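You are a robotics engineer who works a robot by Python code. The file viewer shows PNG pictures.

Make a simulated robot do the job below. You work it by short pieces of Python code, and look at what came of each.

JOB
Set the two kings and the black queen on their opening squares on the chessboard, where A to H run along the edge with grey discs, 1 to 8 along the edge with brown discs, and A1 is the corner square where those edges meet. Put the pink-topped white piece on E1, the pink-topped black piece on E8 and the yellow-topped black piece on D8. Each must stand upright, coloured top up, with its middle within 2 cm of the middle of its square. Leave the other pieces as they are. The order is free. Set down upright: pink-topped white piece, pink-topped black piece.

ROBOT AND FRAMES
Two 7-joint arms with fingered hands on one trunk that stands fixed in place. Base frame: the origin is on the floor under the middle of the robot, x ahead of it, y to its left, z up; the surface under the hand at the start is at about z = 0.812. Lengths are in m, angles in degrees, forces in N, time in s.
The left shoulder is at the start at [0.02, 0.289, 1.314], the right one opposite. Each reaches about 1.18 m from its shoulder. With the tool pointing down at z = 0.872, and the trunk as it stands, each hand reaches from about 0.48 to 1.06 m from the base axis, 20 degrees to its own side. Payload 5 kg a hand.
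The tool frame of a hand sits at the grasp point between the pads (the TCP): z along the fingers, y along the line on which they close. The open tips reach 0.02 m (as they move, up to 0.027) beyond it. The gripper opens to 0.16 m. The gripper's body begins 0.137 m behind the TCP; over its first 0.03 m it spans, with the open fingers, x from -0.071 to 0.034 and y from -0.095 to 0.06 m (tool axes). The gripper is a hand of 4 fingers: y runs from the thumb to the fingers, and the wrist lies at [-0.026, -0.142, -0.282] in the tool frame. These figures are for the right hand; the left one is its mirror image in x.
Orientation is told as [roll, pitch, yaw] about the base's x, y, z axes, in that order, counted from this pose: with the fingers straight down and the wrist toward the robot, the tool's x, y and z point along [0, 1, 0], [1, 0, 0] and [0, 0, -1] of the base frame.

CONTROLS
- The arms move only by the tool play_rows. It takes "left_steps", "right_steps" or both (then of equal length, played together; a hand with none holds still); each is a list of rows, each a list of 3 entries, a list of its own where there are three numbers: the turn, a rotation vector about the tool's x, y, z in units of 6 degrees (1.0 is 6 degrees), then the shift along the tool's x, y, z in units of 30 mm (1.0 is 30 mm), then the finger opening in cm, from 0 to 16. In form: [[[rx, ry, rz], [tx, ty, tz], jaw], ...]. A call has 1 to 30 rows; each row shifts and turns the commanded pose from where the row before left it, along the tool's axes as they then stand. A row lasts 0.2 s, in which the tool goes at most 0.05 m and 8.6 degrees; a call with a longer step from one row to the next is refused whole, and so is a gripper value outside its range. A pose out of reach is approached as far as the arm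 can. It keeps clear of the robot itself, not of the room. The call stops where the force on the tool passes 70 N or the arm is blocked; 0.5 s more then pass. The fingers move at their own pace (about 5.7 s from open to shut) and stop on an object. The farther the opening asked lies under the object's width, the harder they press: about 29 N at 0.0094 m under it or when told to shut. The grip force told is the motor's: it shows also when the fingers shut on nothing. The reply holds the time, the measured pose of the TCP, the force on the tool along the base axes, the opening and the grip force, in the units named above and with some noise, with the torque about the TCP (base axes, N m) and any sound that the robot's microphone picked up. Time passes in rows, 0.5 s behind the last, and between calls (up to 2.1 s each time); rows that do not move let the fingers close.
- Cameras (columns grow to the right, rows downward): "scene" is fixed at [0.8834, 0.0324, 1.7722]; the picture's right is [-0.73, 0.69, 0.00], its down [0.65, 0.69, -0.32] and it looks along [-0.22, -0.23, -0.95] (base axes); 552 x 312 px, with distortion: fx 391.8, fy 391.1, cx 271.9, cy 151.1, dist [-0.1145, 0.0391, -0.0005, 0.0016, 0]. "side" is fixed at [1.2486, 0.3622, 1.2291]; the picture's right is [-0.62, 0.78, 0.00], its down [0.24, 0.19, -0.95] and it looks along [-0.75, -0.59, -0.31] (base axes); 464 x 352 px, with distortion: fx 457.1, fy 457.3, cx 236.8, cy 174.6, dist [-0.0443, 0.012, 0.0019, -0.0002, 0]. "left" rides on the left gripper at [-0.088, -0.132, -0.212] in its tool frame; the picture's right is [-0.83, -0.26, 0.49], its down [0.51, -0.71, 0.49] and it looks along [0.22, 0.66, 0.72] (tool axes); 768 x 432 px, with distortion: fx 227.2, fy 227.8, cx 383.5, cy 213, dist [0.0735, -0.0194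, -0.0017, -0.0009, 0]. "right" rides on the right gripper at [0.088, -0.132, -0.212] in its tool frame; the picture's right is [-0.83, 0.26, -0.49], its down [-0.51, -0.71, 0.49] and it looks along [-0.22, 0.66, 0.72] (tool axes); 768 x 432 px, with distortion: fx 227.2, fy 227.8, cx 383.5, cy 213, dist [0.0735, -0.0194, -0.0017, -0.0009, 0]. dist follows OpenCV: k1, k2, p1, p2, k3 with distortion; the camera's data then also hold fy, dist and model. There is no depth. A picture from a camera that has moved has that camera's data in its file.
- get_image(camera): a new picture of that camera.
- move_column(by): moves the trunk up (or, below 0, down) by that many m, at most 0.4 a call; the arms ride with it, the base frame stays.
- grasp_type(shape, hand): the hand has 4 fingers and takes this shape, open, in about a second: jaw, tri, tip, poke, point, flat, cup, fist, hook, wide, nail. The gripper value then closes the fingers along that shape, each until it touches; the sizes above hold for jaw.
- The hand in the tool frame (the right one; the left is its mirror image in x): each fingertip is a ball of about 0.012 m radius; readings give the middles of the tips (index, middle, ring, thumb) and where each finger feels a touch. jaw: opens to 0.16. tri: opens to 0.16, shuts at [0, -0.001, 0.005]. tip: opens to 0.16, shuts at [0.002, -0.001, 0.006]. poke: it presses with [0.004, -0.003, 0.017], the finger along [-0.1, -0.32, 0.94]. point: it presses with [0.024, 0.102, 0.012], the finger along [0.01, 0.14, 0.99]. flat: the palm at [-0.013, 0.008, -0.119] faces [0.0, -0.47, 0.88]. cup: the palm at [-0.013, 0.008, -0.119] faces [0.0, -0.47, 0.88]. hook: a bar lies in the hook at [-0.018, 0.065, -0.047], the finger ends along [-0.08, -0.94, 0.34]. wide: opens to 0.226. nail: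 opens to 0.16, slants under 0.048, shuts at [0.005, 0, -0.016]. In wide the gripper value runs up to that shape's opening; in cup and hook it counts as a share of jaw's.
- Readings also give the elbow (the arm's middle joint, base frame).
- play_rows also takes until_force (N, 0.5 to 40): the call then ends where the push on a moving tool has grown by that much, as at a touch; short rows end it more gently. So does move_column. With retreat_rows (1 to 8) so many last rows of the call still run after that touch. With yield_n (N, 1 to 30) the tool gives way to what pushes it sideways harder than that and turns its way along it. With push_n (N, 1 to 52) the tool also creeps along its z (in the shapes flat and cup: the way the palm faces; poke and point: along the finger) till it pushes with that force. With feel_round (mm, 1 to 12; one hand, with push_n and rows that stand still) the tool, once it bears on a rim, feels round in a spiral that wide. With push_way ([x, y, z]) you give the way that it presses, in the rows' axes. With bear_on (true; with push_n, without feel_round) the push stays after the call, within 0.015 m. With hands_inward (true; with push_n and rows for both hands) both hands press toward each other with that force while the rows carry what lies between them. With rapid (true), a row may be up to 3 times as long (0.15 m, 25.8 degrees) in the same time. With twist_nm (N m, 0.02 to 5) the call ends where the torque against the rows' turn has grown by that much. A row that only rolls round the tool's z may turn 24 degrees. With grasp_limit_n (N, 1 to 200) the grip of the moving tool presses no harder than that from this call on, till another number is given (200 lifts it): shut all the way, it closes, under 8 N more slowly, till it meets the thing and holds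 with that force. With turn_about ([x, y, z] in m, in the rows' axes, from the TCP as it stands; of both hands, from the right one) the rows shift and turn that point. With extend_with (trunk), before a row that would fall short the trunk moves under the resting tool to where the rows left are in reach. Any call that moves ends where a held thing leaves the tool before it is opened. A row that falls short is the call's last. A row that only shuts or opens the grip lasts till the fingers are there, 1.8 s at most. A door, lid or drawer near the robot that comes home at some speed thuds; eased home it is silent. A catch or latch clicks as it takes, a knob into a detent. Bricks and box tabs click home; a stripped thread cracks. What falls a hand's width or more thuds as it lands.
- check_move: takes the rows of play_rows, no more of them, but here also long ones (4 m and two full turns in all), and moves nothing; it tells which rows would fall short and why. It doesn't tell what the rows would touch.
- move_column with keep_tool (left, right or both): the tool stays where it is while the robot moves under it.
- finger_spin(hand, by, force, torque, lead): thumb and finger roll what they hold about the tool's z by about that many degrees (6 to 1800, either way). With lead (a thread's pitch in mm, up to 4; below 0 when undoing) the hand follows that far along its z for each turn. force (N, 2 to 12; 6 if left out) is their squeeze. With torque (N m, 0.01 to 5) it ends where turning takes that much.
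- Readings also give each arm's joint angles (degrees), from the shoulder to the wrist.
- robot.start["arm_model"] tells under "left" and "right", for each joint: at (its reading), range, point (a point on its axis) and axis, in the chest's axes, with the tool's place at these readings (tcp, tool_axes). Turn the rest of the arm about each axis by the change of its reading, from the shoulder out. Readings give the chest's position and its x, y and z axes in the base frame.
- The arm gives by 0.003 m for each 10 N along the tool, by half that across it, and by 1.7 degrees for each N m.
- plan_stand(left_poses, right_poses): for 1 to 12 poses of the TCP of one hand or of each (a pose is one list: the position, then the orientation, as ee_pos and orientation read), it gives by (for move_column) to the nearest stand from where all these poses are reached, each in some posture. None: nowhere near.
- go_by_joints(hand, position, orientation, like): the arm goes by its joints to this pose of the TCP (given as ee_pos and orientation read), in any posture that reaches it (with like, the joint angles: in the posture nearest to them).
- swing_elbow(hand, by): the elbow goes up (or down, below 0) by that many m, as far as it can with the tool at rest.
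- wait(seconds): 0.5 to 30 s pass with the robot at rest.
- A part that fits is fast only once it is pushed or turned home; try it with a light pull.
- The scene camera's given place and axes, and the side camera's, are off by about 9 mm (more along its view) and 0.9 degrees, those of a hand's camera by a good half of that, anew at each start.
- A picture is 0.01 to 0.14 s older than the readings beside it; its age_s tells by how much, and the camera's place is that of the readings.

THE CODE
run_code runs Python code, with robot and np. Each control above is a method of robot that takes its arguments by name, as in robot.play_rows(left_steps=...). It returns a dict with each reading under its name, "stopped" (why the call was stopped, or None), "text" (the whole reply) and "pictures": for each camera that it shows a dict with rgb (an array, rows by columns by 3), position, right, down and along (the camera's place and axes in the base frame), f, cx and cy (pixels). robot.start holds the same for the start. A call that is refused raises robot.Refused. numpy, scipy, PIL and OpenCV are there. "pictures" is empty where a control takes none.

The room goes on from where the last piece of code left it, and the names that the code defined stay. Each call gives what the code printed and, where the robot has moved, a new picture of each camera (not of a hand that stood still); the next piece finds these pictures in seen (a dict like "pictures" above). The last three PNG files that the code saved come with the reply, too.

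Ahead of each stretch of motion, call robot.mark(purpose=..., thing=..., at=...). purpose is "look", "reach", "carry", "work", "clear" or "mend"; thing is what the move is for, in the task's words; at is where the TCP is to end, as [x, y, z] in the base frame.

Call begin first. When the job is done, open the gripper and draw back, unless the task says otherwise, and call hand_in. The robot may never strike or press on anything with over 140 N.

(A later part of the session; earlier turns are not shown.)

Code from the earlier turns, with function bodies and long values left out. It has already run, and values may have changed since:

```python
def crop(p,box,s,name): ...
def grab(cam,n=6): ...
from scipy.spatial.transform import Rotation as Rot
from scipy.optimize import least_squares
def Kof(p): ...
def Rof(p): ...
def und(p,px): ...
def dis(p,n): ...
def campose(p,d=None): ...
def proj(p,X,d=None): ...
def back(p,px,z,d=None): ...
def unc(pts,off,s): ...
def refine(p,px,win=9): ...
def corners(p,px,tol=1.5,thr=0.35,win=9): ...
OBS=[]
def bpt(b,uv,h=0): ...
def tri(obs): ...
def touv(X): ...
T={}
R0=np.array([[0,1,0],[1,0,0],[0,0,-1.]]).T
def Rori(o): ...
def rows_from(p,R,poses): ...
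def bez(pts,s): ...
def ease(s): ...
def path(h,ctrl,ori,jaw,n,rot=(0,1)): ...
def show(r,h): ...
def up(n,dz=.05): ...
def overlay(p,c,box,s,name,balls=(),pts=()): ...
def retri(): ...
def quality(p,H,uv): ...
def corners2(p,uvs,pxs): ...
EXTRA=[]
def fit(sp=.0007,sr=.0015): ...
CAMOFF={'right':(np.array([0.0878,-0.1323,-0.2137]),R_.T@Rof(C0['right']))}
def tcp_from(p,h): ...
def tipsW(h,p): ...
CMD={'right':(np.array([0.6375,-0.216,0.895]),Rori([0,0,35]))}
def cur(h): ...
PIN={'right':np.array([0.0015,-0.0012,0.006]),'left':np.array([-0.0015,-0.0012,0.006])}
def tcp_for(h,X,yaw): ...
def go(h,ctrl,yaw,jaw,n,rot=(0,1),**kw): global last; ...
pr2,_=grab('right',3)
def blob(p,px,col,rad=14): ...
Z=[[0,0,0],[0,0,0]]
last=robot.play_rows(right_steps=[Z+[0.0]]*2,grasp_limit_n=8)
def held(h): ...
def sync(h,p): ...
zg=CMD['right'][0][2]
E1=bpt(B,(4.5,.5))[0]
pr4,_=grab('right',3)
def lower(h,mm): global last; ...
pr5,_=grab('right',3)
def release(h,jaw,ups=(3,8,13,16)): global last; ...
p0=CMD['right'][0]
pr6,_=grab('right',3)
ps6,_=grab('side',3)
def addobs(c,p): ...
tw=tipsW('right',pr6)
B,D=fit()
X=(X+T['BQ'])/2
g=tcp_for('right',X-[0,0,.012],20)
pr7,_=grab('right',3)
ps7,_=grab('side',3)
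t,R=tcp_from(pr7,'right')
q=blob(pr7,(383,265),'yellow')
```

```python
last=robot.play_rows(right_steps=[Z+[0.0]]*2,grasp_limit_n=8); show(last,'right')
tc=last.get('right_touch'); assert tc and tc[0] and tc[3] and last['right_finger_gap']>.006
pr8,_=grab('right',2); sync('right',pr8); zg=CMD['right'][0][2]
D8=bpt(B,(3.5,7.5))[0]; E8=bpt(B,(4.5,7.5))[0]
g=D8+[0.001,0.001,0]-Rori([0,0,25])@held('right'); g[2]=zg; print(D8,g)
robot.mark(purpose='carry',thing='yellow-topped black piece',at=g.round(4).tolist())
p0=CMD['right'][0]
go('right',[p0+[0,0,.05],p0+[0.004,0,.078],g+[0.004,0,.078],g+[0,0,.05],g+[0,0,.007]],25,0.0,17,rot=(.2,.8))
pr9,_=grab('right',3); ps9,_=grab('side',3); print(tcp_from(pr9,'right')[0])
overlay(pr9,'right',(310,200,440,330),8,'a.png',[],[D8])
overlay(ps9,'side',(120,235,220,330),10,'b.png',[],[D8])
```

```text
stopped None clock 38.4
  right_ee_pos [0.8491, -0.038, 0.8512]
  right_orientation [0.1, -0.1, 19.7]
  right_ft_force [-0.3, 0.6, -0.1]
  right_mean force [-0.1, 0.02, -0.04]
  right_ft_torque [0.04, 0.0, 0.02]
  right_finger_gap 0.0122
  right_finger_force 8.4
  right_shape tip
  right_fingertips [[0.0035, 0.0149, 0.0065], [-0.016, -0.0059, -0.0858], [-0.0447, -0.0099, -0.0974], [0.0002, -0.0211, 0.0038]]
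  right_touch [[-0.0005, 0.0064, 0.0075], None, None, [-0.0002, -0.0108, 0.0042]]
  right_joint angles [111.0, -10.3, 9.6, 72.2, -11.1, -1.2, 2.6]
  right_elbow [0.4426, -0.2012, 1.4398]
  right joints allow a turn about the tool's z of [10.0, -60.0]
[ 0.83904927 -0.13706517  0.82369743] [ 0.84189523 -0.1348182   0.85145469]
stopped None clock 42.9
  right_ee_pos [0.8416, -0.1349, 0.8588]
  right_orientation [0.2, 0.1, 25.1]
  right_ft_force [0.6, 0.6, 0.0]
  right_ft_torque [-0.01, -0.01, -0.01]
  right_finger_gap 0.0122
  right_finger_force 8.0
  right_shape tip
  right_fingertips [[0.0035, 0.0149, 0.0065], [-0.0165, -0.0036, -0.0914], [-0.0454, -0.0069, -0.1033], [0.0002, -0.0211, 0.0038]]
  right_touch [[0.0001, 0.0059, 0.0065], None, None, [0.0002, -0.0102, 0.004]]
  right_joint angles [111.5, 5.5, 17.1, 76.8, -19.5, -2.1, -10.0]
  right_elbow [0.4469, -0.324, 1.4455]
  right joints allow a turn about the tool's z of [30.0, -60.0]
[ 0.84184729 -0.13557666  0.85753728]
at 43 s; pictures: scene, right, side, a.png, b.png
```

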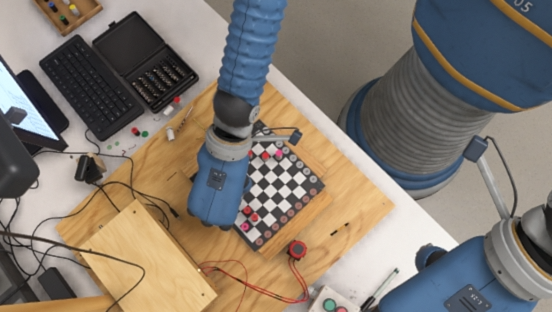

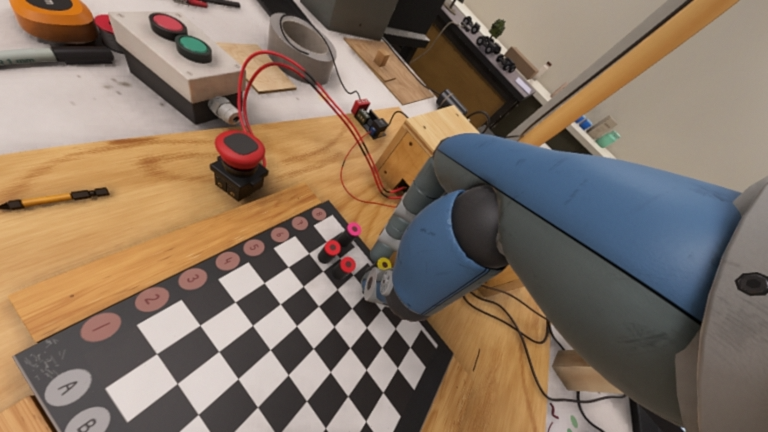

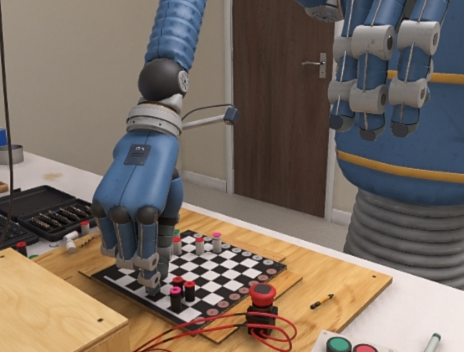

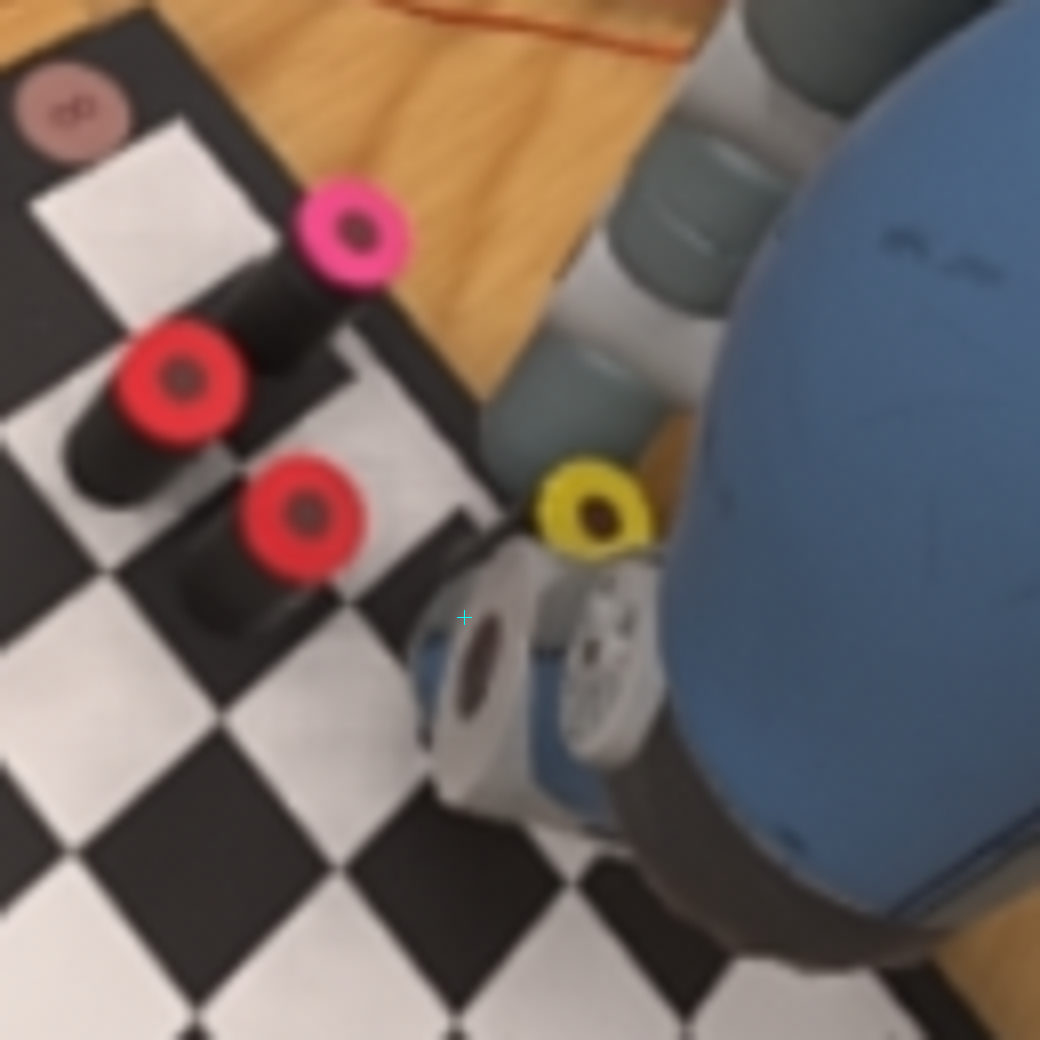

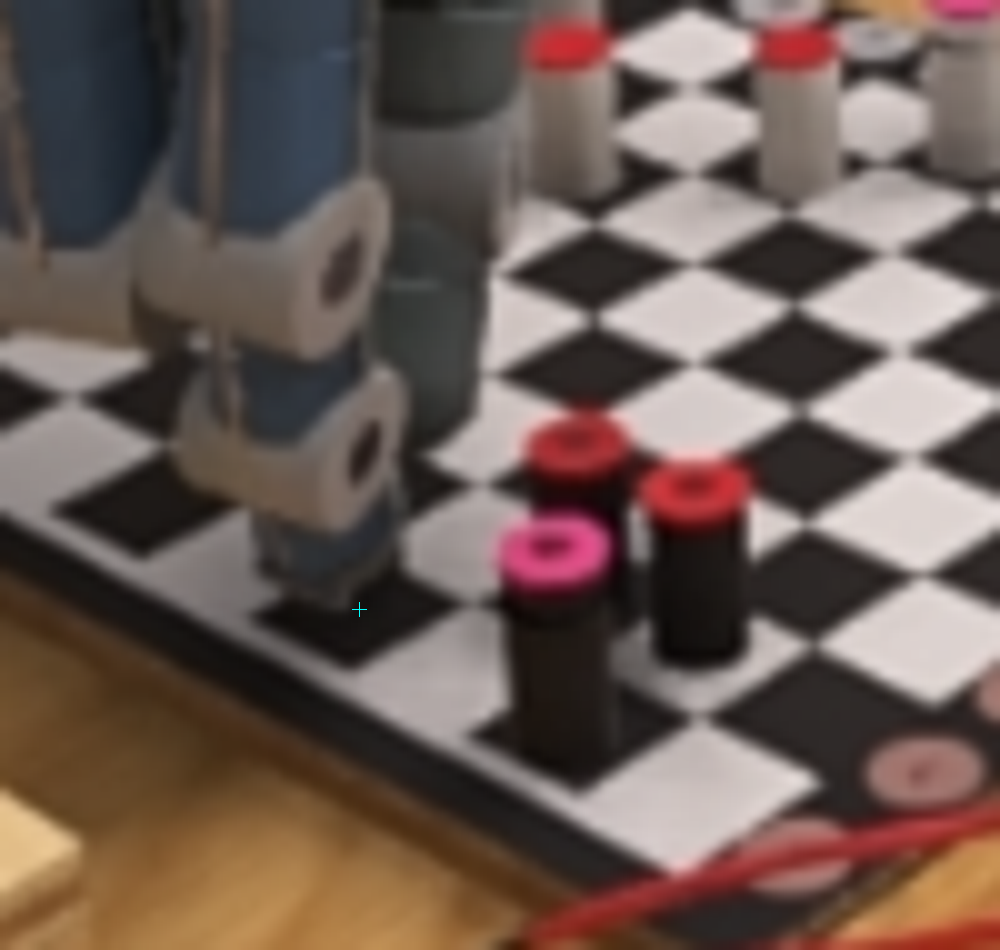

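```python
lower('right',[3,2.2,1.5,1,.6,.4])
pr10,_=grab('right',2); print(tcp_from(pr10,'right')[0],zg)
AM=robot.start['arm_model']
def fk(h,q):
    m=AM[h]; Rt=np.eye(3); tt=np.zeros(3); pts=[]
    for i in range(7):
        pt=np.array(m['point'][i]); pts.append(Rt@pt+tt)
        Ri=Rot.from_rotvec(np.array(m['axis'][i])*np.radians(q[i]-m['at'][i])).as_matrix()
        tt=tt+Rt@(pt-Ri@pt); Rt=Rt@Ri
    Cp=np.array(last['chest position']);Cr=np.array(last['chest axes']).T
    return Cp+Cr@(Rt@np.array(m['tcp'])+tt),Cr@Rt@np.array(m['tool_axes']).T,np.array(pts)@Cr.T+Cp
print(fk('right',last['right_joint angles'])[0])
def ik(h,p,yaw,q0):
    Rg=Rori([0,0,yaw]); rg=np.array(AM[h]['range'])
    def f(q):
        a,b,_=fk(h,q); return np.r_[(a-p)*1000,np.degrees(Rot.from_matrix(Rg.T@b).as_rotvec())*3,(q-q0)*.01]
    s=least_squares(f,np.clip(q0,rg[:,0]+3,rg[:,1]-3),bounds=(rg[:,0]+2,rg[:,1]-2)); return s.x,np.abs(s.fun[:6]).max()
for h,lst in [('right',[(T['BK'],-60),(T['BK'],-50),(E8,0)]),('left',[(T['BK'],-70),(T['BK'],-60),(E8,-20),(E8,-10),(E8,0)])]:
    for X,y in lst:
        q,e=ik(h,np.r_[X[:2],.852],y,np.array(last[h+'_joint angles'])); print(h,X.round(3),y,q.round(0),round(e,2),'elbow',fk(h,q)[2][3].round(2))
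```

```text
stopped None clock 44.3
  right_ee_pos [0.8415, -0.1353, 0.8489]
  right_orientation [0.2, 0.0, 25.1]
  right_ft_force [0.1, -0.3, 1.6]
  right_ft_torque [-0.02, -0.04, -0.03]
  right_finger_gap 0.0121
  right_finger_force 7.9
  right_shape tip
  right_fingertips [[0.0035, 0.0149, 0.0065], [-0.0165, -0.0036, -0.0914], [-0.0454, -0.0069, -0.1033], [0.0002, -0.0211, 0.0038]]
  right_touch [[0.0009, 0.0053, 0.0077], None, None, [0.0001, -0.0104, 0.0037]]
  right_joint angles [110.7, 5.4, 17.1, 76.3, -19.6, -1.7, -10.1]
  right_elbow [0.4463, -0.3199, 1.4418]
  right joints allow a turn about the tool's z of [30.0, -60.0]
[ 0.84339856 -0.13494765  0.84967214] 0.8514546898320745
[ 0.83616554 -0.13188446  0.85758356]
right [ 0.845 -0.084  0.858] -60 [ 89.  -3.  59.  48.  75.  81. -62.] 0.01 elbow [ 0.47 -0.23  1.29]
right [ 0.845 -0.084  0.858] -50 [ 93.  -0.  54.  57.  76.  74. -65.] 0.01 elbow [ 0.47 -0.26  1.31]
right [ 0.839 -0.162  0.824] 0 [114. -12.  -3.  80.   3.   3.   9.] 0.0 elbow [ 0.44 -0.19  1.46]
left [ 0.845 -0.084  0.858] -70 [ 91. -12.  16.  28.  22. -45. -73.] 0.01 elbow [0.46 0.19 1.29]
left [ 0.845 -0.084  0.858] -60 [ 96. -11.  20.  41.  18. -32. -64.] 0.0 elbow [0.46 0.2  1.33]
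left [ 0.839 -0.162  0.824] -20 [  95.  -13.   43.   50.   94.   31. -125.] 0.03 elbow [0.45 0.17 1.33]
left [ 0.839 -0.162  0.824] -10 [  96.  -16.   39.   49.   93.   35. -111.] 0.02 elbow [0.45 0.15 1.33]
left [ 0.839 -0.162  0.824] 0 [  96.  -19.   38.   46.   93.   41. -102.] 0.02 elbow [0.44 0.13 1.33]
at 44 s; pictures: scene, right, side
```

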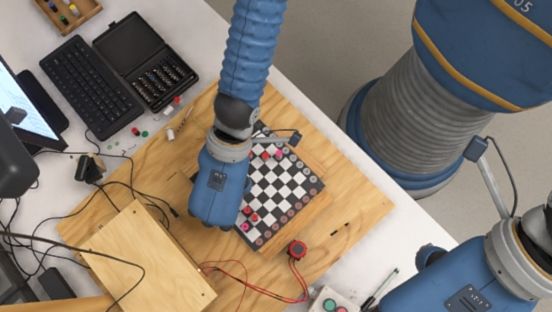

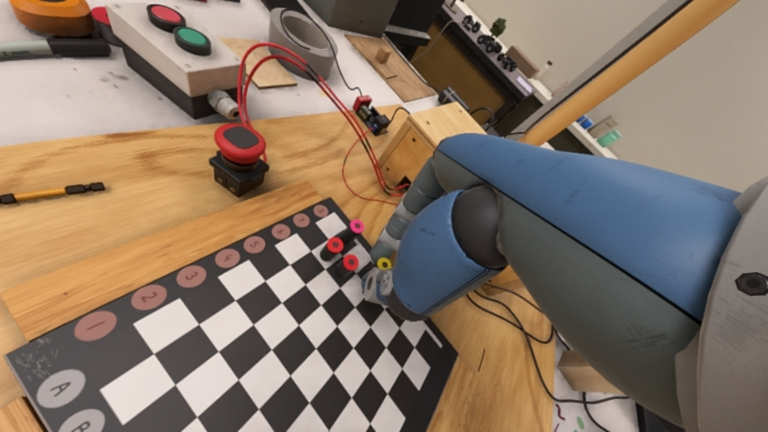

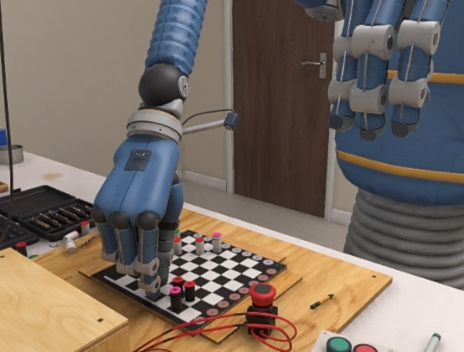

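```python
addobs('right',pr9); B,D=fit(); retri()
for k,px in dict(BK=(354,233),b2=(182,382),b1=(304,517)).items(): print(k,back(pr9,unc([px],(310,200),8),T[k][2],D['right']).round(4))
D8=bpt(B,(3.5,7.5))[0]; E8=bpt(B,(4.5,7.5))[0]
sync('right',pr10); Qn=CMD['right'][0]+CMD['right'][1]@held('right'); print('queen',Qn,D8)
for yaw in (-45,-50,-55,-60,-65,-70):
    R=Rori([0,0,yaw]); out=[]
    for n,X in dict(b1=T['b1'],b2=T['b2'],Q=Qn).items():
        d=R.T@(X-T['BK']); out.append((n,(d[:2]*1000).round(0).tolist(),round(1000*min(np.hypot(d[0],d[1]-y) for y in np.r_[np.linspace(-.034,-.018,9),np.linspace(.018,.034,9)])-20.3,1)))
    print(yaw,out)
def Rt(yaw,tilt): return Rori([0,0,yaw])@Rot.from_euler('y',tilt,degrees=True).as_matrix()
def eul(R): return Rot.from_matrix(R@R0.T).as_euler('xyz',degrees=True)
def ikR(h,p,Rg,q0):
    rg=np.array(AM[h]['range'])
    def f(q):
        a,b,_=fk(h,q); return np.r_[(a+[.006,-.003,-.008]-p)*1000,np.degrees(Rot.from_matrix(Rg.T@b).as_rotvec())*3,(q-q0)*.01]
    s=least_squares(f,np.clip(q0,rg[:,0]+3,rg[:,1]-3),bounds=(rg[:,0]+2,rg[:,1]-2)); return s.x,np.abs(s.fun[:6]).max()
save=CMD['right']
for tilt in (0,10):
    Rg=Rt(-62,tilt); g=T['BK']-[0,0,.012]-Rg@PIN['right']
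    print(tilt,ikR('right',g,Rg,np.array(last['right_joint angles']))[0].round(0),'cam',g+Rg@CAMOFF['right'][0])
    p,R=save; ps_=[(p+[0,0,.04],R,3.2)]
    CMD['right']=(p+[0,0,.04],R)
    ps_+=path('right',[p+[0,0.005,.06],g+[0,-.005,.06],g+[0,0,.042]],eul(Rg),3.2,18)[1]+[(g,Rg,3.2),(g+[0,0,.055],Rg,0)]
    ps_+=[(E8+[0,0,.083],Rt(0,tilt),0),(E8+[0,0,.028],Rt(0,tilt),0)]
    CMD['right']=save
    if tilt==10: print(robot.check_move(right_steps=rows_from(p,R,ps_))['text'])
```

```text
corners 31 off [-0.62 -0.23]
b [ 0.7502 -0.1496  0.8235 -0.0016  0.0254  0.0254] sd [0.0009 0.0007 0.0012 0.0018 0.     0.    ] rms 0.10159375864930875
scene [ 2.9  0.2 -8.8] [-0.67  0.46 -0.6 ]
side [-1.5  0.  -0.4] [ 0.15 -0.52  0.06]
left [ 3.2 -0.7  4.4] [0.26 0.08 0.06]
right [ 5.6 -0.9  7. ] [ 0.27 -0.07 -0.18]
  per-image [0.2 0.3 0.2] [-0.02 -0.02 -0.02]
  per-image [ 0.2 -0.   0.1] [0.02 0.01 0.01]
  per-image [-0.6 -0.6  0.2] [ 0.02 -0.04  0.06]
  per-image [ 0.3  0.3 -0.2] [-0.02  0.06  0.04]
  per-image [-0.3  0.1  0.3] [-0.03 -0.04  0.02]
  per-image [ 0.2 -0.3  0.2] [ 0.02  0.04 -0.01]
  per-image [ 0.5 -0.  -0.5] [ 0.06 -0.01 -0.1 ]
WK [ 0.6404 -0.2193  0.8584]; BK [ 0.8449 -0.0842  0.858 ]; BQ [ 0.8484 -0.0388  0.8571]; G [ 0.6944 -0.2404  0.8545]; R1 [ 0.7161 -0.2144  0.8523]; R2 [ 0.6896 -0.181   0.8523]; b1 [ 0.8144 -0.1108  0.8525]; b2 [ 0.8126 -0.0865  0.8522]; 
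BK [[ 0.8438 -0.0844  0.858 ]]
b2 [[ 0.8118 -0.0869  0.8522]]
b1 [[ 0.8131 -0.1107  0.8525]]
queen [ 0.83991858 -0.13574204  0.84358906] [ 0.83905584 -0.13704248  0.82349799]
-45 [('b1', [-40.0, -3.0], np.float64(22.8)), ('b2', [-24.0, -21.0], np.float64(4.1)), ('Q', [-40.0, 33.0], np.float64(19.6))]
-50 [('b1', [-40.0, 1.0], np.float64(23.7)), ('b2', [-26.0, -19.0], np.float64(5.9)), ('Q', [-37.0, 36.0], np.float64(16.7))]
-55 [('b1', [-40.0, 4.0], np.float64(22.2)), ('b2', [-28.0, -17.0], np.float64(7.5)), ('Q', [-34.0, 39.0], np.float64(13.7))]
-60 [('b1', [-40.0, 8.0], np.float64(20.7)), ('b2', [-29.0, -14.0], np.float64(9.0)), ('Q', [-30.0, 42.0], np.float64(10.8))]
-65 [('b1', [-39.0, 11.0], np.float64(19.2)), ('b2', [-30.0, -12.0], np.float64(10.6)), ('Q', [-26.0, 45.0], np.float64(8.0))]
-70 [('b1', [-38.0, 15.0], np.float64(17.6)), ('b2', [-31.0, -9.0], np.float64(12.1)), ('Q', [-22.0, 47.0], np.float64(5.3))]
0 [ 90.  -3.  60.  49.  76.  83. -61.] cam [0.85977149 0.07217474 1.06571369]
10 [ 96.   0.  50.  65.  77.  73. -43.] cam [0.82492494 0.0536465  1.07741389]
every row is in reach
right fingertips at the last pose, as now bent (base frame): [[0.853, -0.158, 0.845], [0.834, -0.193, 0.94], [0.831, -0.224, 0.945], [0.817, -0.161, 0.848]]
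at 44 s; pictures: scene, side
```

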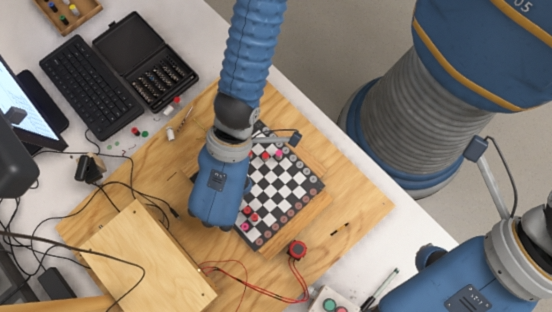

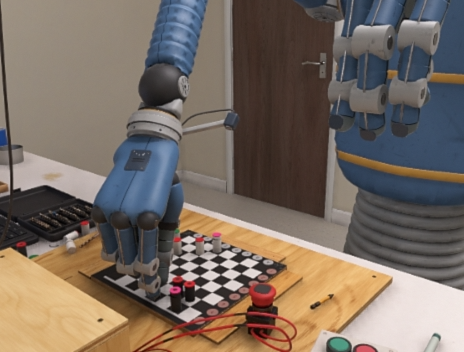

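```python
def goR(h,ctrl,Rg,jaw,n,rot=(0,1),**kw):
    global last
    rows,poses=path(h,ctrl,eul(Rg),jaw,n,rot)
    last=robot.play_rows(**{h+'_steps':rows},**kw)
    if last['stopped']: CMD.pop(h,None)
    else: CMD[h]=(poses[-1][0],poses[-1][1])
    show(last,h)
p0=CMD['right'][0]
robot.mark(purpose='clear',thing='yellow-topped black piece',at=(p0+[0,0,.043]).round(4).tolist())
release('right',3.0,ups=(3,8,14,18))
assert last['stopped'] is None and not last.get('right_touch')
BKp=T['BK']+[-.0005,0,0]
Rg=Rt(-58,8); g=BKp-[0,0,.012]-Rg@PIN['right']
robot.mark(purpose='reach',thing='pink-topped black piece',at=g.round(4).tolist())
p0=CMD['right'][0]
goR('right',[p0+[0,0.008,.018],g+[0,-.008,.058],g+[0,0,.042]],Rg,3.0,18)
pr11,_=grab('right',3); ps11,_=grab('side',3); t,R=tcp_from(pr11,'right'); print(t,eul(R),'goal',g,eul(Rg))
overlay(pr11,'right',(310,200,440,330),8,'a.png',tipsW('right',pr11),[T['BK']])
overlay(ps11,'side',(130,225,240,330),10,'b.png',tipsW('right',pr11),[D8,T['BK']])
```

```text
stopped None clock 46.9
  right_ee_pos [0.8412, -0.1345, 0.892]
  right_orientation [0.2, 0.1, 25.1]
  right_ft_force [-0.2, -0.2, 0.0]
  right_ft_torque [0.0, 0.0, 0.0]
  right_finger_gap 0.0312
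  right_finger_force 0.0
  right_shape tip
  right_fingertips [[0.0016, 0.0282, 0.007], [-0.015, -0.0063, -0.0746], [-0.0448, -0.0109, -0.0871], [0.0004, -0.029, 0.0041]]
  right_joint angles [115.0, 5.8, 17.1, 78.6, -19.2, -3.8, -9.7]
  right_elbow [0.4364, -0.324, 1.4712]
  right joints allow a turn about the tool's z of [30.0, -60.0]
stopped None clock 53.3
  right_ee_pos [0.8425, -0.0858, 0.8933]
  right_orientation [7.9, -0.2, -58.1]
  right_ft_force [0.7, -0.2, 0.1]
  right_ft_torque [0.0, 0.03, 0.01]
  right_finger_gap 0.0312
  right_finger_force 0.0
  right_shape tip
  right_fingertips [[0.0016, 0.0282, 0.007], [-0.015, -0.0063, -0.0746], [-0.0448, -0.0109, -0.0871], [0.0004, -0.029, 0.0041]]
  right_joint angles [107.2, -6.0, 33.9, 67.5, -85.7, -61.7, 132.5]
  right_elbow [0.4517, -0.2217, 1.4163]
  right joints allow a turn about the tool's z of [40.0, -160.0]
[ 0.84386117 -0.08627946  0.89334806] [  7.86801536  -0.19664411 -58.12161358] goal [ 0.84327594 -0.08632581  0.85178829] [  8.   0. -58.]
at 53 s; pictures: scene, right, side, a.png, b.png
```

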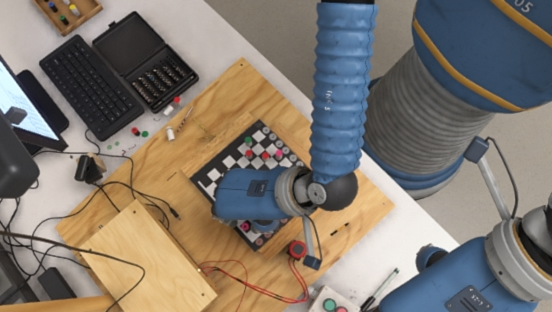

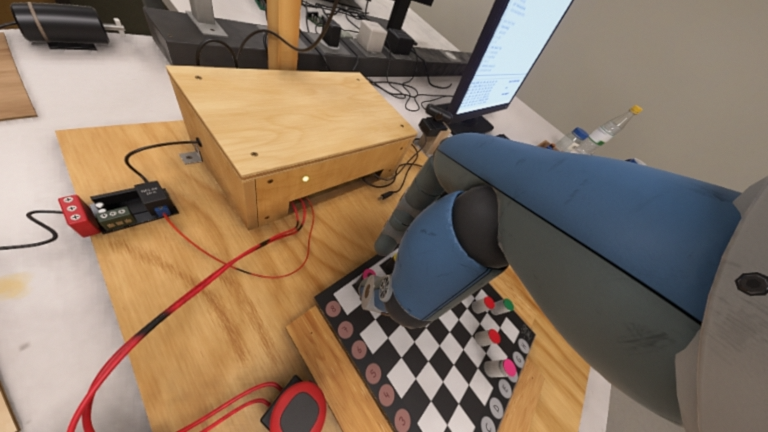

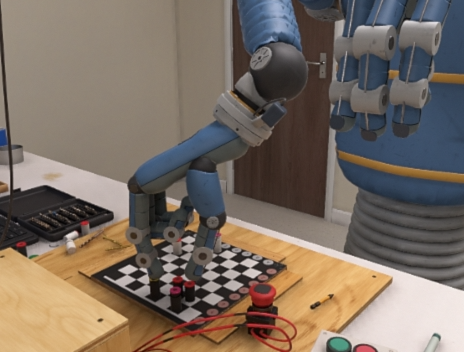

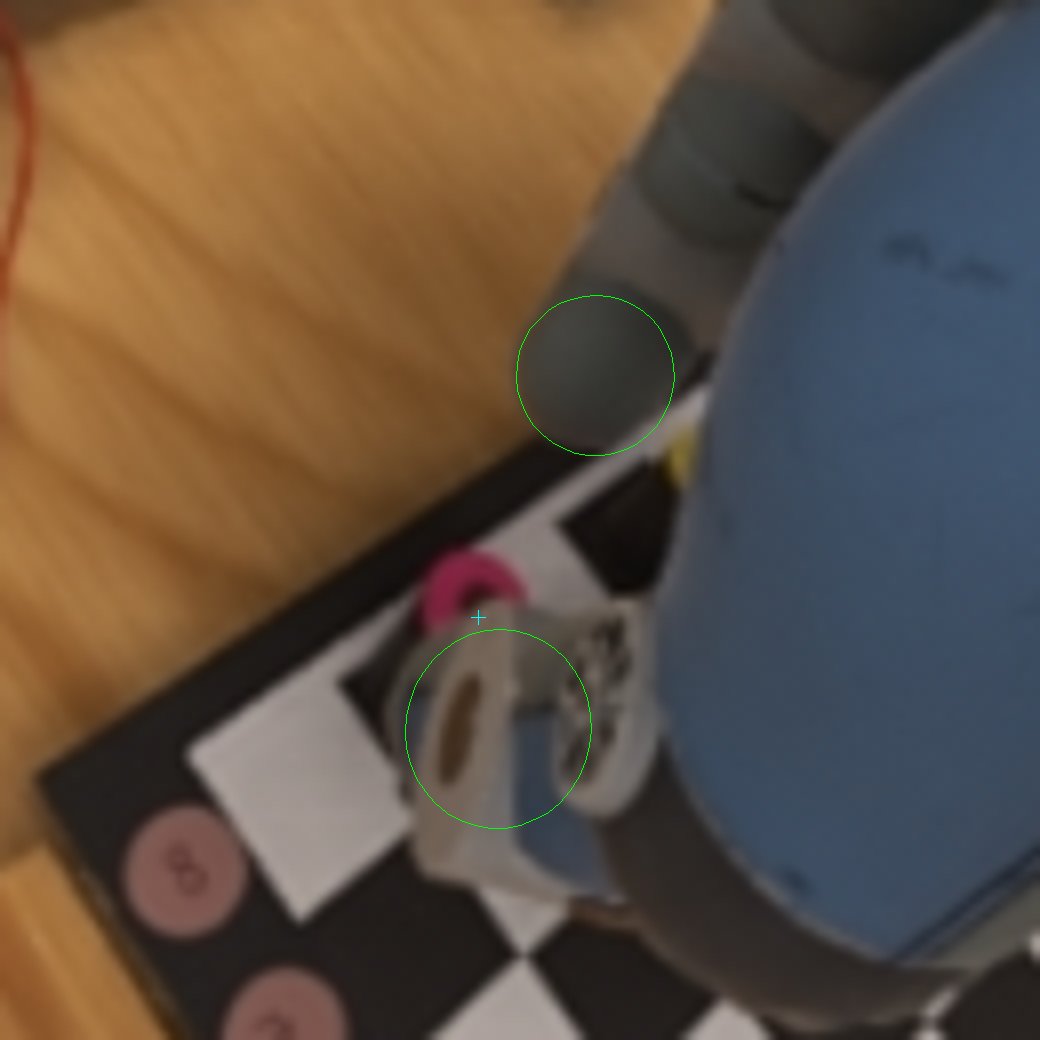

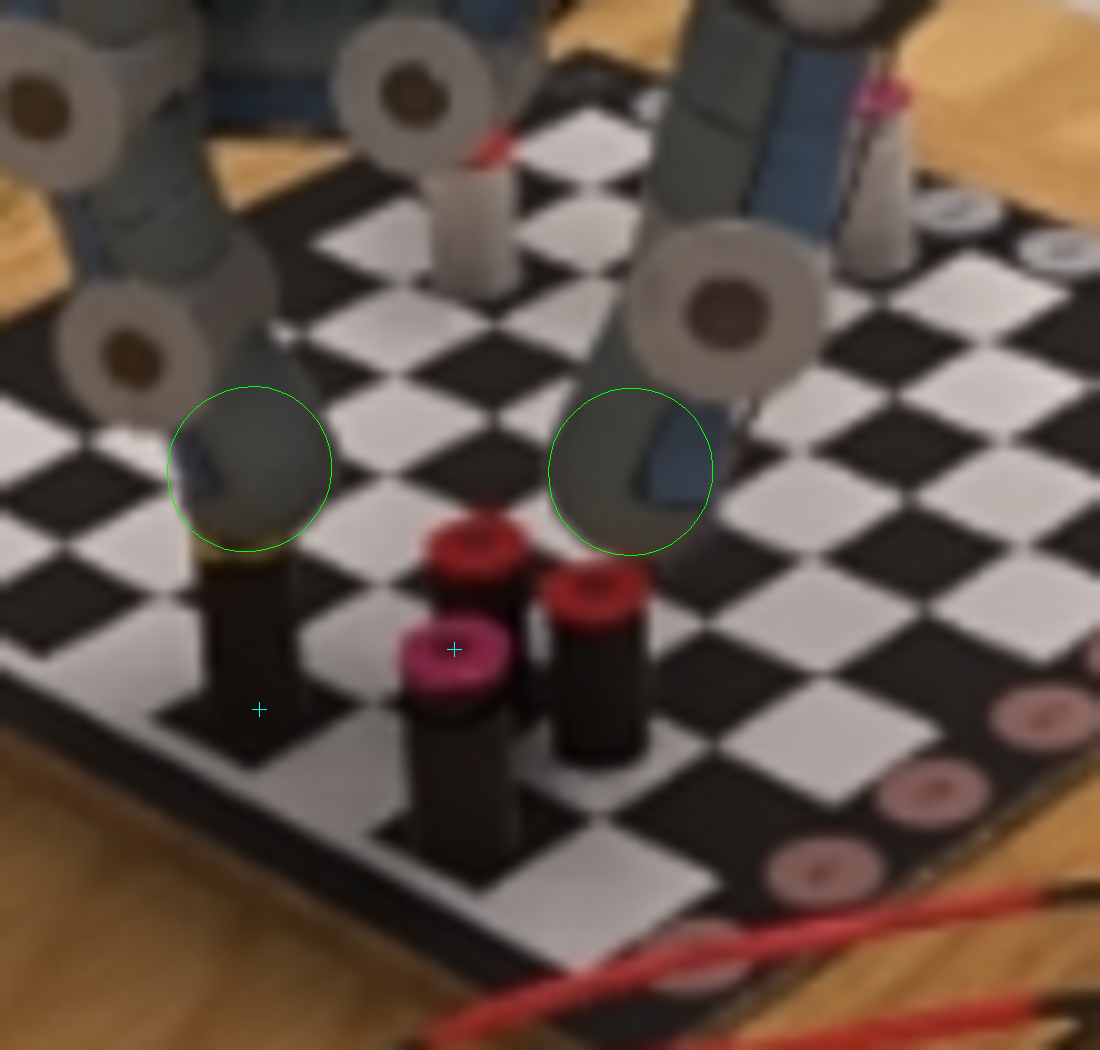

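```python
X=back(pr11,unc([(474,604)],(310,200),8),T['BK'][2],D['right'])[0]; print(X,T['BK'])
X=.65*X+.35*BKp
sync('right',pr11)
g=X-[0,0,.012]-Rg@PIN['right']; print(CMD['right'][0],g)
robot.mark(purpose='reach',thing='pink-topped black piece',at=g.round(4).tolist())
goR('right',[g+[0,0,.035],g+[0,0,.018],g],Rg,3.0,9)
pr12,_=grab('right',3); ps12,_=grab('side',3); t,R=tcp_from(pr12,'right'); print(t,eul(R))
overlay(pr12,'right',(310,200,440,330),8,'a.png',tipsW('right',pr12),[t+R@PIN['right']+[0,0,.012]])
overlay(ps12,'side',(130,245,230,330),10,'b.png',tipsW('right',pr12),[T['BK']])
```

```text
[ 0.84684791 -0.08496467  0.85801369] [ 0.84485595 -0.08423593  0.85801369]
[ 0.84318059 -0.08603973  0.89332403] [ 0.84489572 -0.08679949  0.85178829]
stopped None clock 55.6
  right_ee_pos [0.8438, -0.0865, 0.8519]
  right_orientation [7.9, -0.2, -58.1]
  right_ft_force [0.2, -0.4, 0.0]
  right_ft_torque [-0.03, -0.04, 0.02]
  right_finger_gap 0.0312
  right_finger_force 0.0
  right_shape tip
  right_fingertips [[0.0016, 0.0282, 0.007], [-0.015, -0.0063, -0.0746], [-0.0448, -0.0109, -0.0871], [0.0004, -0.029, 0.0041]]
  right_joint angles [103.1, -6.7, 32.9, 64.8, -87.6, -60.5, 133.7]
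  right_elbow [0.4562, -0.2175, 1.3861]
  right joints allow a turn about the tool's z of [30.0, -150.0]
[ 0.8446749  -0.08737039  0.85170821] [  7.7296113   -0.2052808  -58.05986148]
at 56 s; pictures: scene, right, side, a.png, b.png
```

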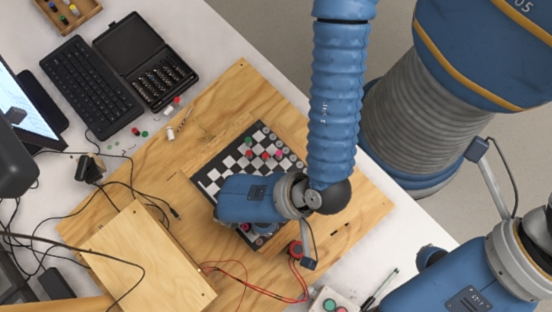

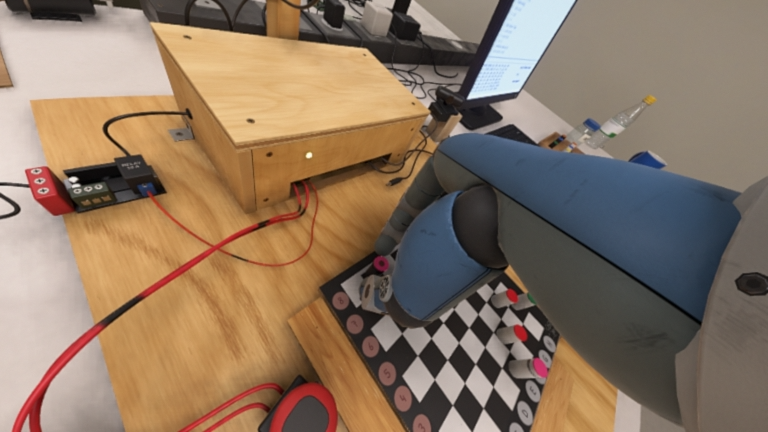

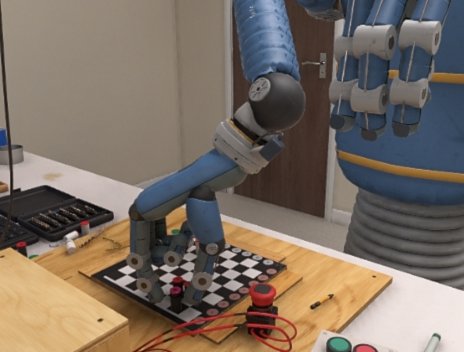

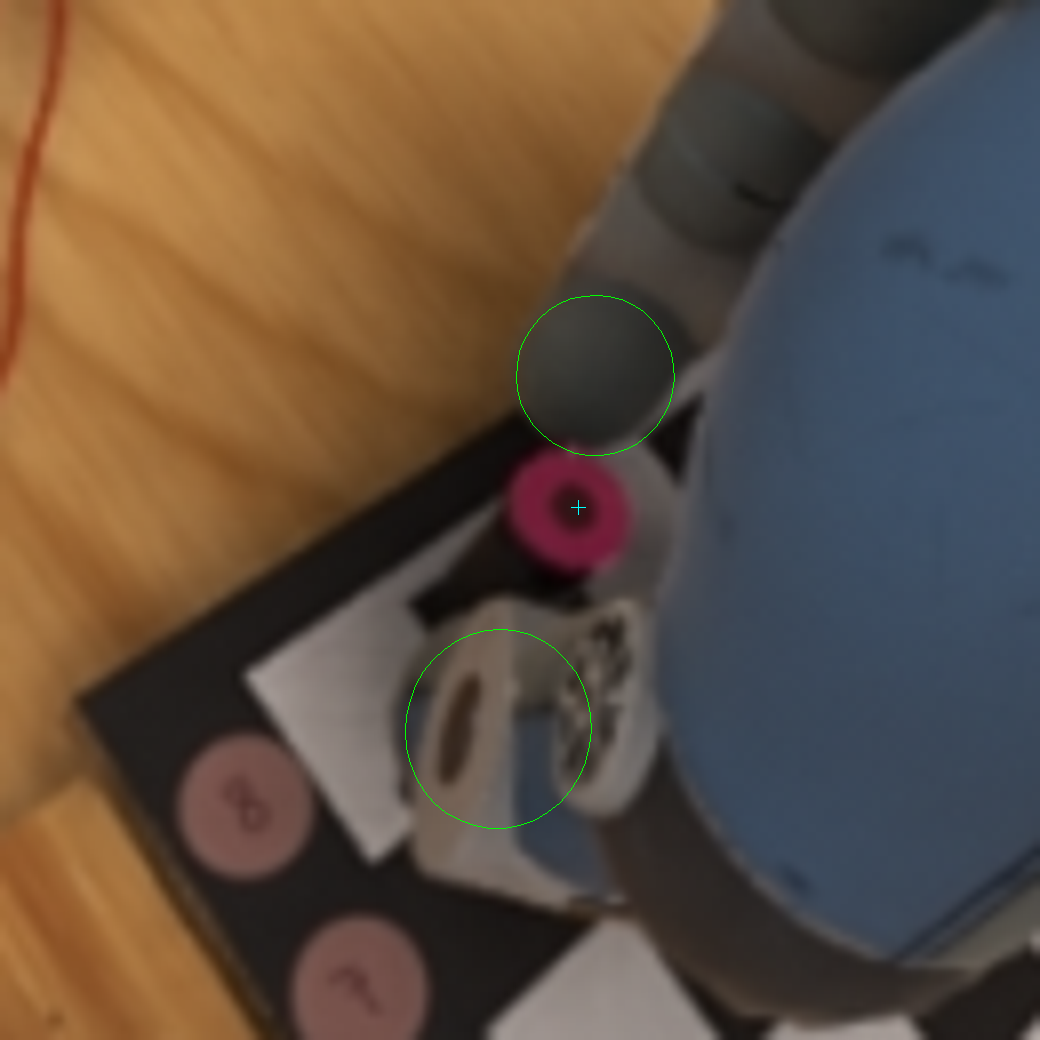

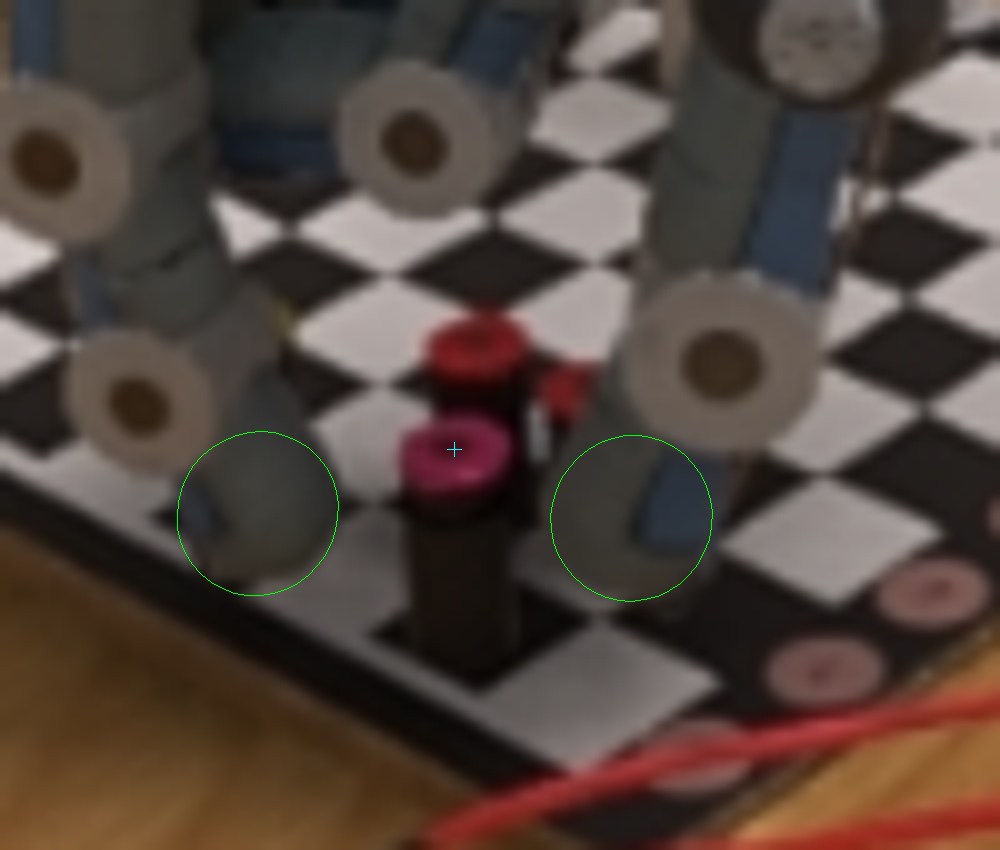

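```python
last=robot.play_rows(right_steps=[Z+[0.0]]*2,grasp_limit_n=8); show(last,'right')
pr13,_=grab('right',3); ps13,_=grab('side',3); sync('right',pr13); print(CMD['right'][0])
overlay(pr13,'right',(310,200,440,330),7,'a.png')
overlay(ps13,'side',(130,245,230,330),10,'b.png',[],[T['BK']])
p0,R=CMD['right']; hk=held('right'); zk=(p0+R@hk)[2]
for yaw in (-8,0):
    R2=Rt(yaw,7.8); g=np.r_[E8[:2]+[0,-.0015],zk]-R2@hk
    rows,poses=path('right',[p0+[0,0,.055],p0+[0.004,0,.085],g+[0.004,-.004,.085],g+[0,-.002,.07],g+[0,-.001,.045]],eul(R2),0,20,(.2,1))
    q=np.array(last['right_joint angles'])
    for a,b,_ in poses[1::2]+[(g,R2,0)]:
        q,e=ikR('right',a,b,q); print(yaw,(a*1000).round(0),q.round(0))
```

```text
stopped None clock 57.6
  right_ee_pos [0.8438, -0.0865, 0.8519]
  right_orientation [7.9, -0.2, -58.1]
  right_ft_force [0.1, 0.1, 1.1]
  right_mean force [0.03, 0.02, 0.16]
  right_ft_torque [0.0, 0.0, -0.01]
  right_finger_gap 0.0112
  right_finger_force 8.5
  right_shape tip
  right_fingertips [[0.0033, 0.0164, 0.0066], [-0.0152, -0.0074, -0.0864], [-0.0447, -0.0103, -0.0988], [0.0005, -0.0212, 0.0041]]
  right_touch [[0.0003, 0.0065, 0.0062], None, None, [0.0013, -0.0098, 0.0055]]
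  right_joint angles [103.1, -6.7, 32.9, 64.8, -87.6, -60.5, 133.7]
  right_elbow [0.4562, -0.2175, 1.3861]
  right joints allow a turn about the tool's z of [30.0, -150.0]
[ 0.84424207 -0.08695886  0.85183757]
-8 [844. -87. 859.] [103.  -7.  34.  64. -87. -61. 132.]
-8 [845. -88. 878.] [105.  -6.  34.  66. -86. -62. 132.]
-8 [845. -93. 899.] [108.  -5.  34.  68. -87. -61. 130.]
-8 [ 845. -107.  917.] [111.  -1.  34.  73. -89. -57. 127.]
-8 [ 845. -128.  926.] [113.   3.  33.  79. -94. -51. 124.]
-8 [ 843. -149.  926.] [ 115.    7.   31.   83. -100.  -44.  119.]
-8 [ 842. -162.  919.] [ 115.   10.   30.   85. -105.  -37.  115.]
-8 [ 841. -167.  909.] [ 115.   13.   29.   86. -109.  -31.  110.]
-8 [ 840. -167.  900.] [ 114.   14.   29.   85. -111.  -26.  106.]
-8 [ 840. -167.  897.] [ 114.   14.   28.   85. -111.  -24.  104.]
-8 [ 840. -166.  852.] [ 109.   14.   29.   83. -118.  -25.  108.]
0 [844. -87. 859.] [103.  -7.  34.  64. -87. -61. 132.]
0 [845. -88. 878.] [105.  -6.  34.  66. -86. -62. 132.]
0 [845. -93. 899.] [108.  -4.  34.  69. -87. -61. 130.]
0 [ 845. -107.  917.] [111.  -1.  34.  74. -90. -56. 127.]
0 [ 845. -128.  926.] [114.   3.  33.  80. -96. -49. 123.]
0 [ 844. -149.  926.] [ 115.    8.   31.   84. -102.  -41.  117.]
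0 [ 842. -162.  919.] [ 115.   12.   30.   86. -107.  -33.  111.]
0 [ 841. -166.  909.] [ 115.   14.   29.   86. -110.  -26.  103.]
0 [ 841. -167.  900.] [ 114.   15.   27.   84. -109.  -20.   97.]
0 [ 841. -167.  897.] [ 114.   15.   27.   84. -108.  -17.   94.]
0 [ 841. -166.  852.] [ 108.   16.   29.   82. -116.  -19.   99.]
at 58 s; pictures: scene, right, side, a.png, b.png
```

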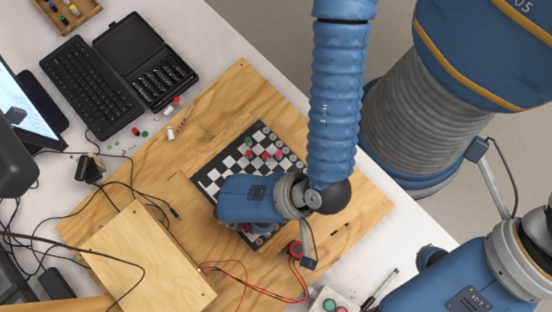

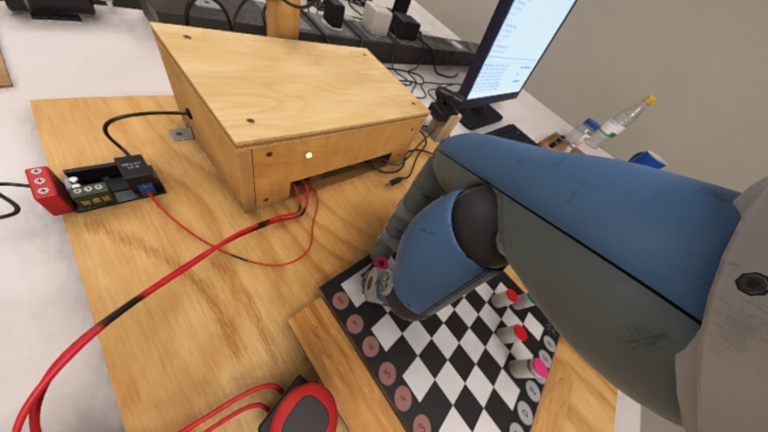

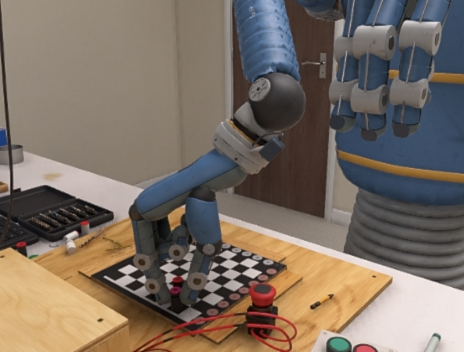

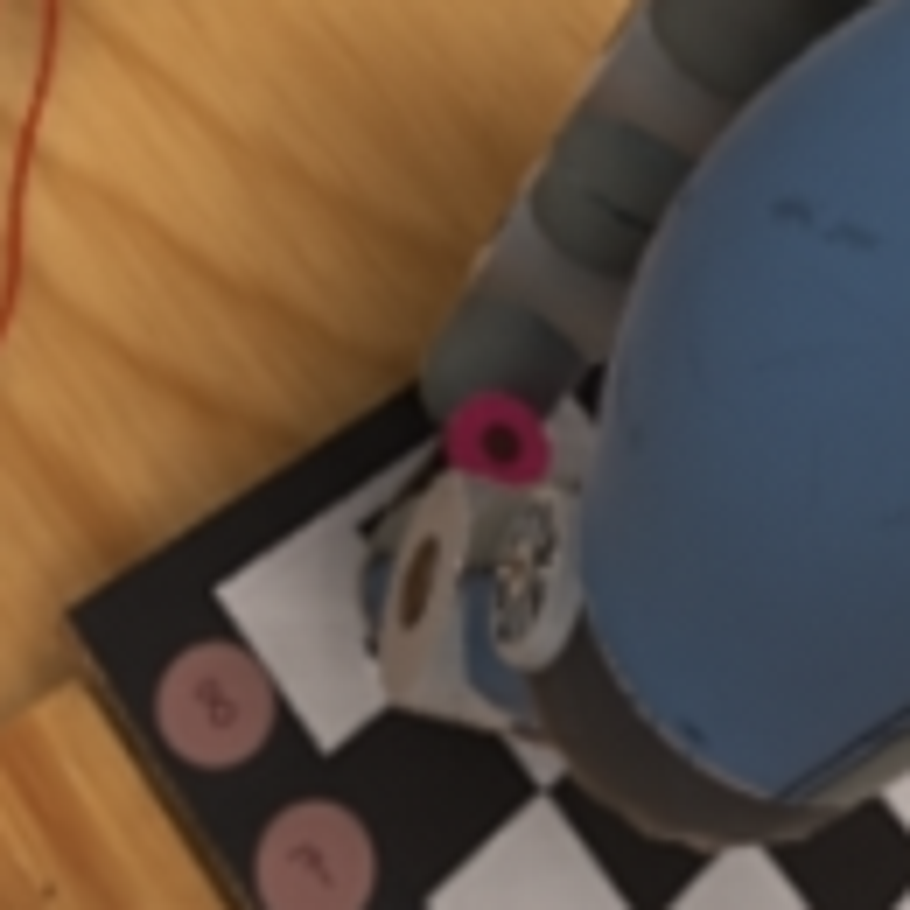

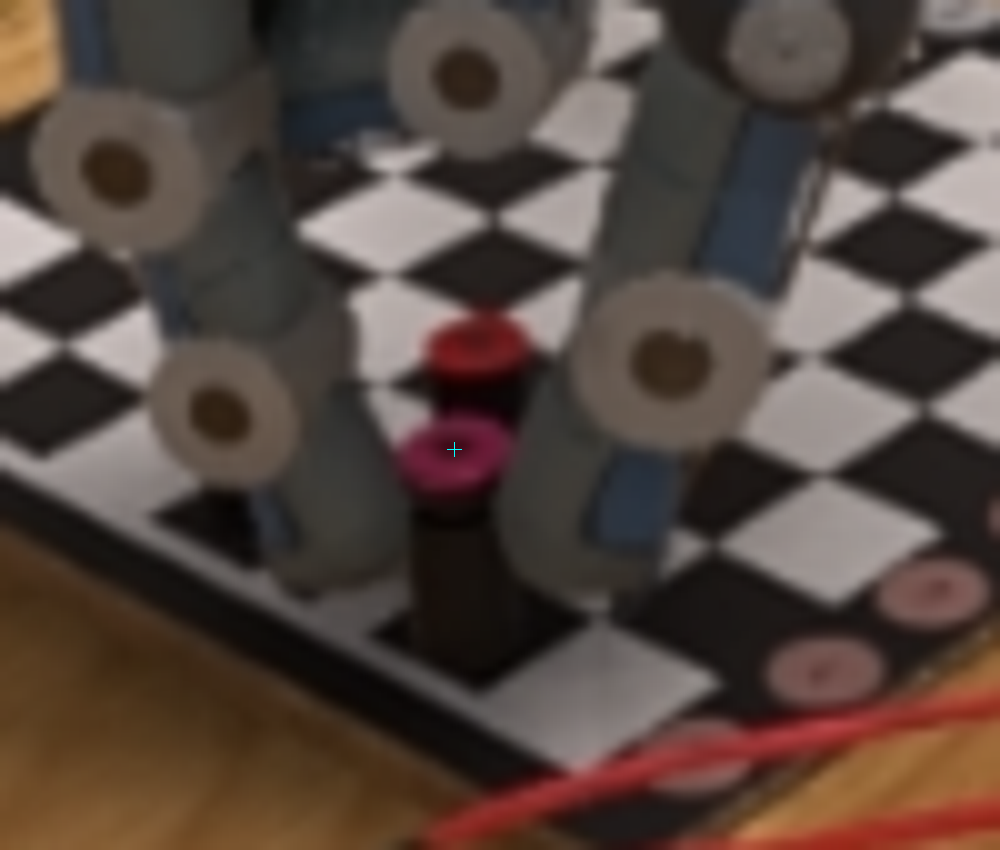

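```python
R2=Rt(-3,7.8); g=np.r_[E8[:2]+[0,-.001],zk]-R2@hk
robot.mark(purpose='carry',thing='pink-topped black piece',at=g.round(4).tolist())
goR('right',[p0+[0,0,.055],p0+[0.004,0,.078],g+[0.004,-.002,.075],g+[0,-.002,.06],g+[0,-.001,.04]],R2,0.0,20,rot=(.25,1))
pr14,_=grab('right',3); ps14,_=grab('side',3); t,R=tcp_from(pr14,'right'); print(t,eul(R),'goal',g)
overlay(pr14,'right',(310,200,440,330),8,'a.png',[],[E8,np.r_[Qn[:2],T['BQ'][2]]])
overlay(ps14,'side',(100,225,220,330),9,'b.png',tipsW('right',pr14),[E8,np.r_[Qn[:2],T['BQ'][2]]])
```

```text
stopped None clock 62.9
  right_ee_pos [0.839, -0.1646, 0.8915]
  right_orientation [8.3, -0.1, -3.0]
  right_ft_force [-0.9, 0.9, 1.1]
  right_ft_torque [0.01, -0.03, -0.04]
  right_finger_gap 0.0112
  right_finger_force 8.1
  right_shape tip
  right_fingertips [[0.0033, 0.0164, 0.0066], [-0.0154, -0.0041, -0.0921], [-0.0451, -0.0063, -0.1022], [0.0005, -0.0212, 0.0041]]
  right_touch [[0.0014, 0.0062, 0.0062], None, None, [0.0011, -0.0099, 0.0054]]
  right_joint angles [113.2, 15.3, 28.1, 85.0, -113.9, -20.7, 101.2]
  right_elbow [0.4333, -0.393, 1.458]
  right joints allow a turn about the tool's z of [100.0, -90.0]
[ 0.8399073  -0.1649834   0.89188085] [ 8.31477089 -0.01360528 -2.84919937] goal [ 0.84057922 -0.16508426  0.8518304 ]
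at 63 s; pictures: scene, right, side, a.png, b.png
```

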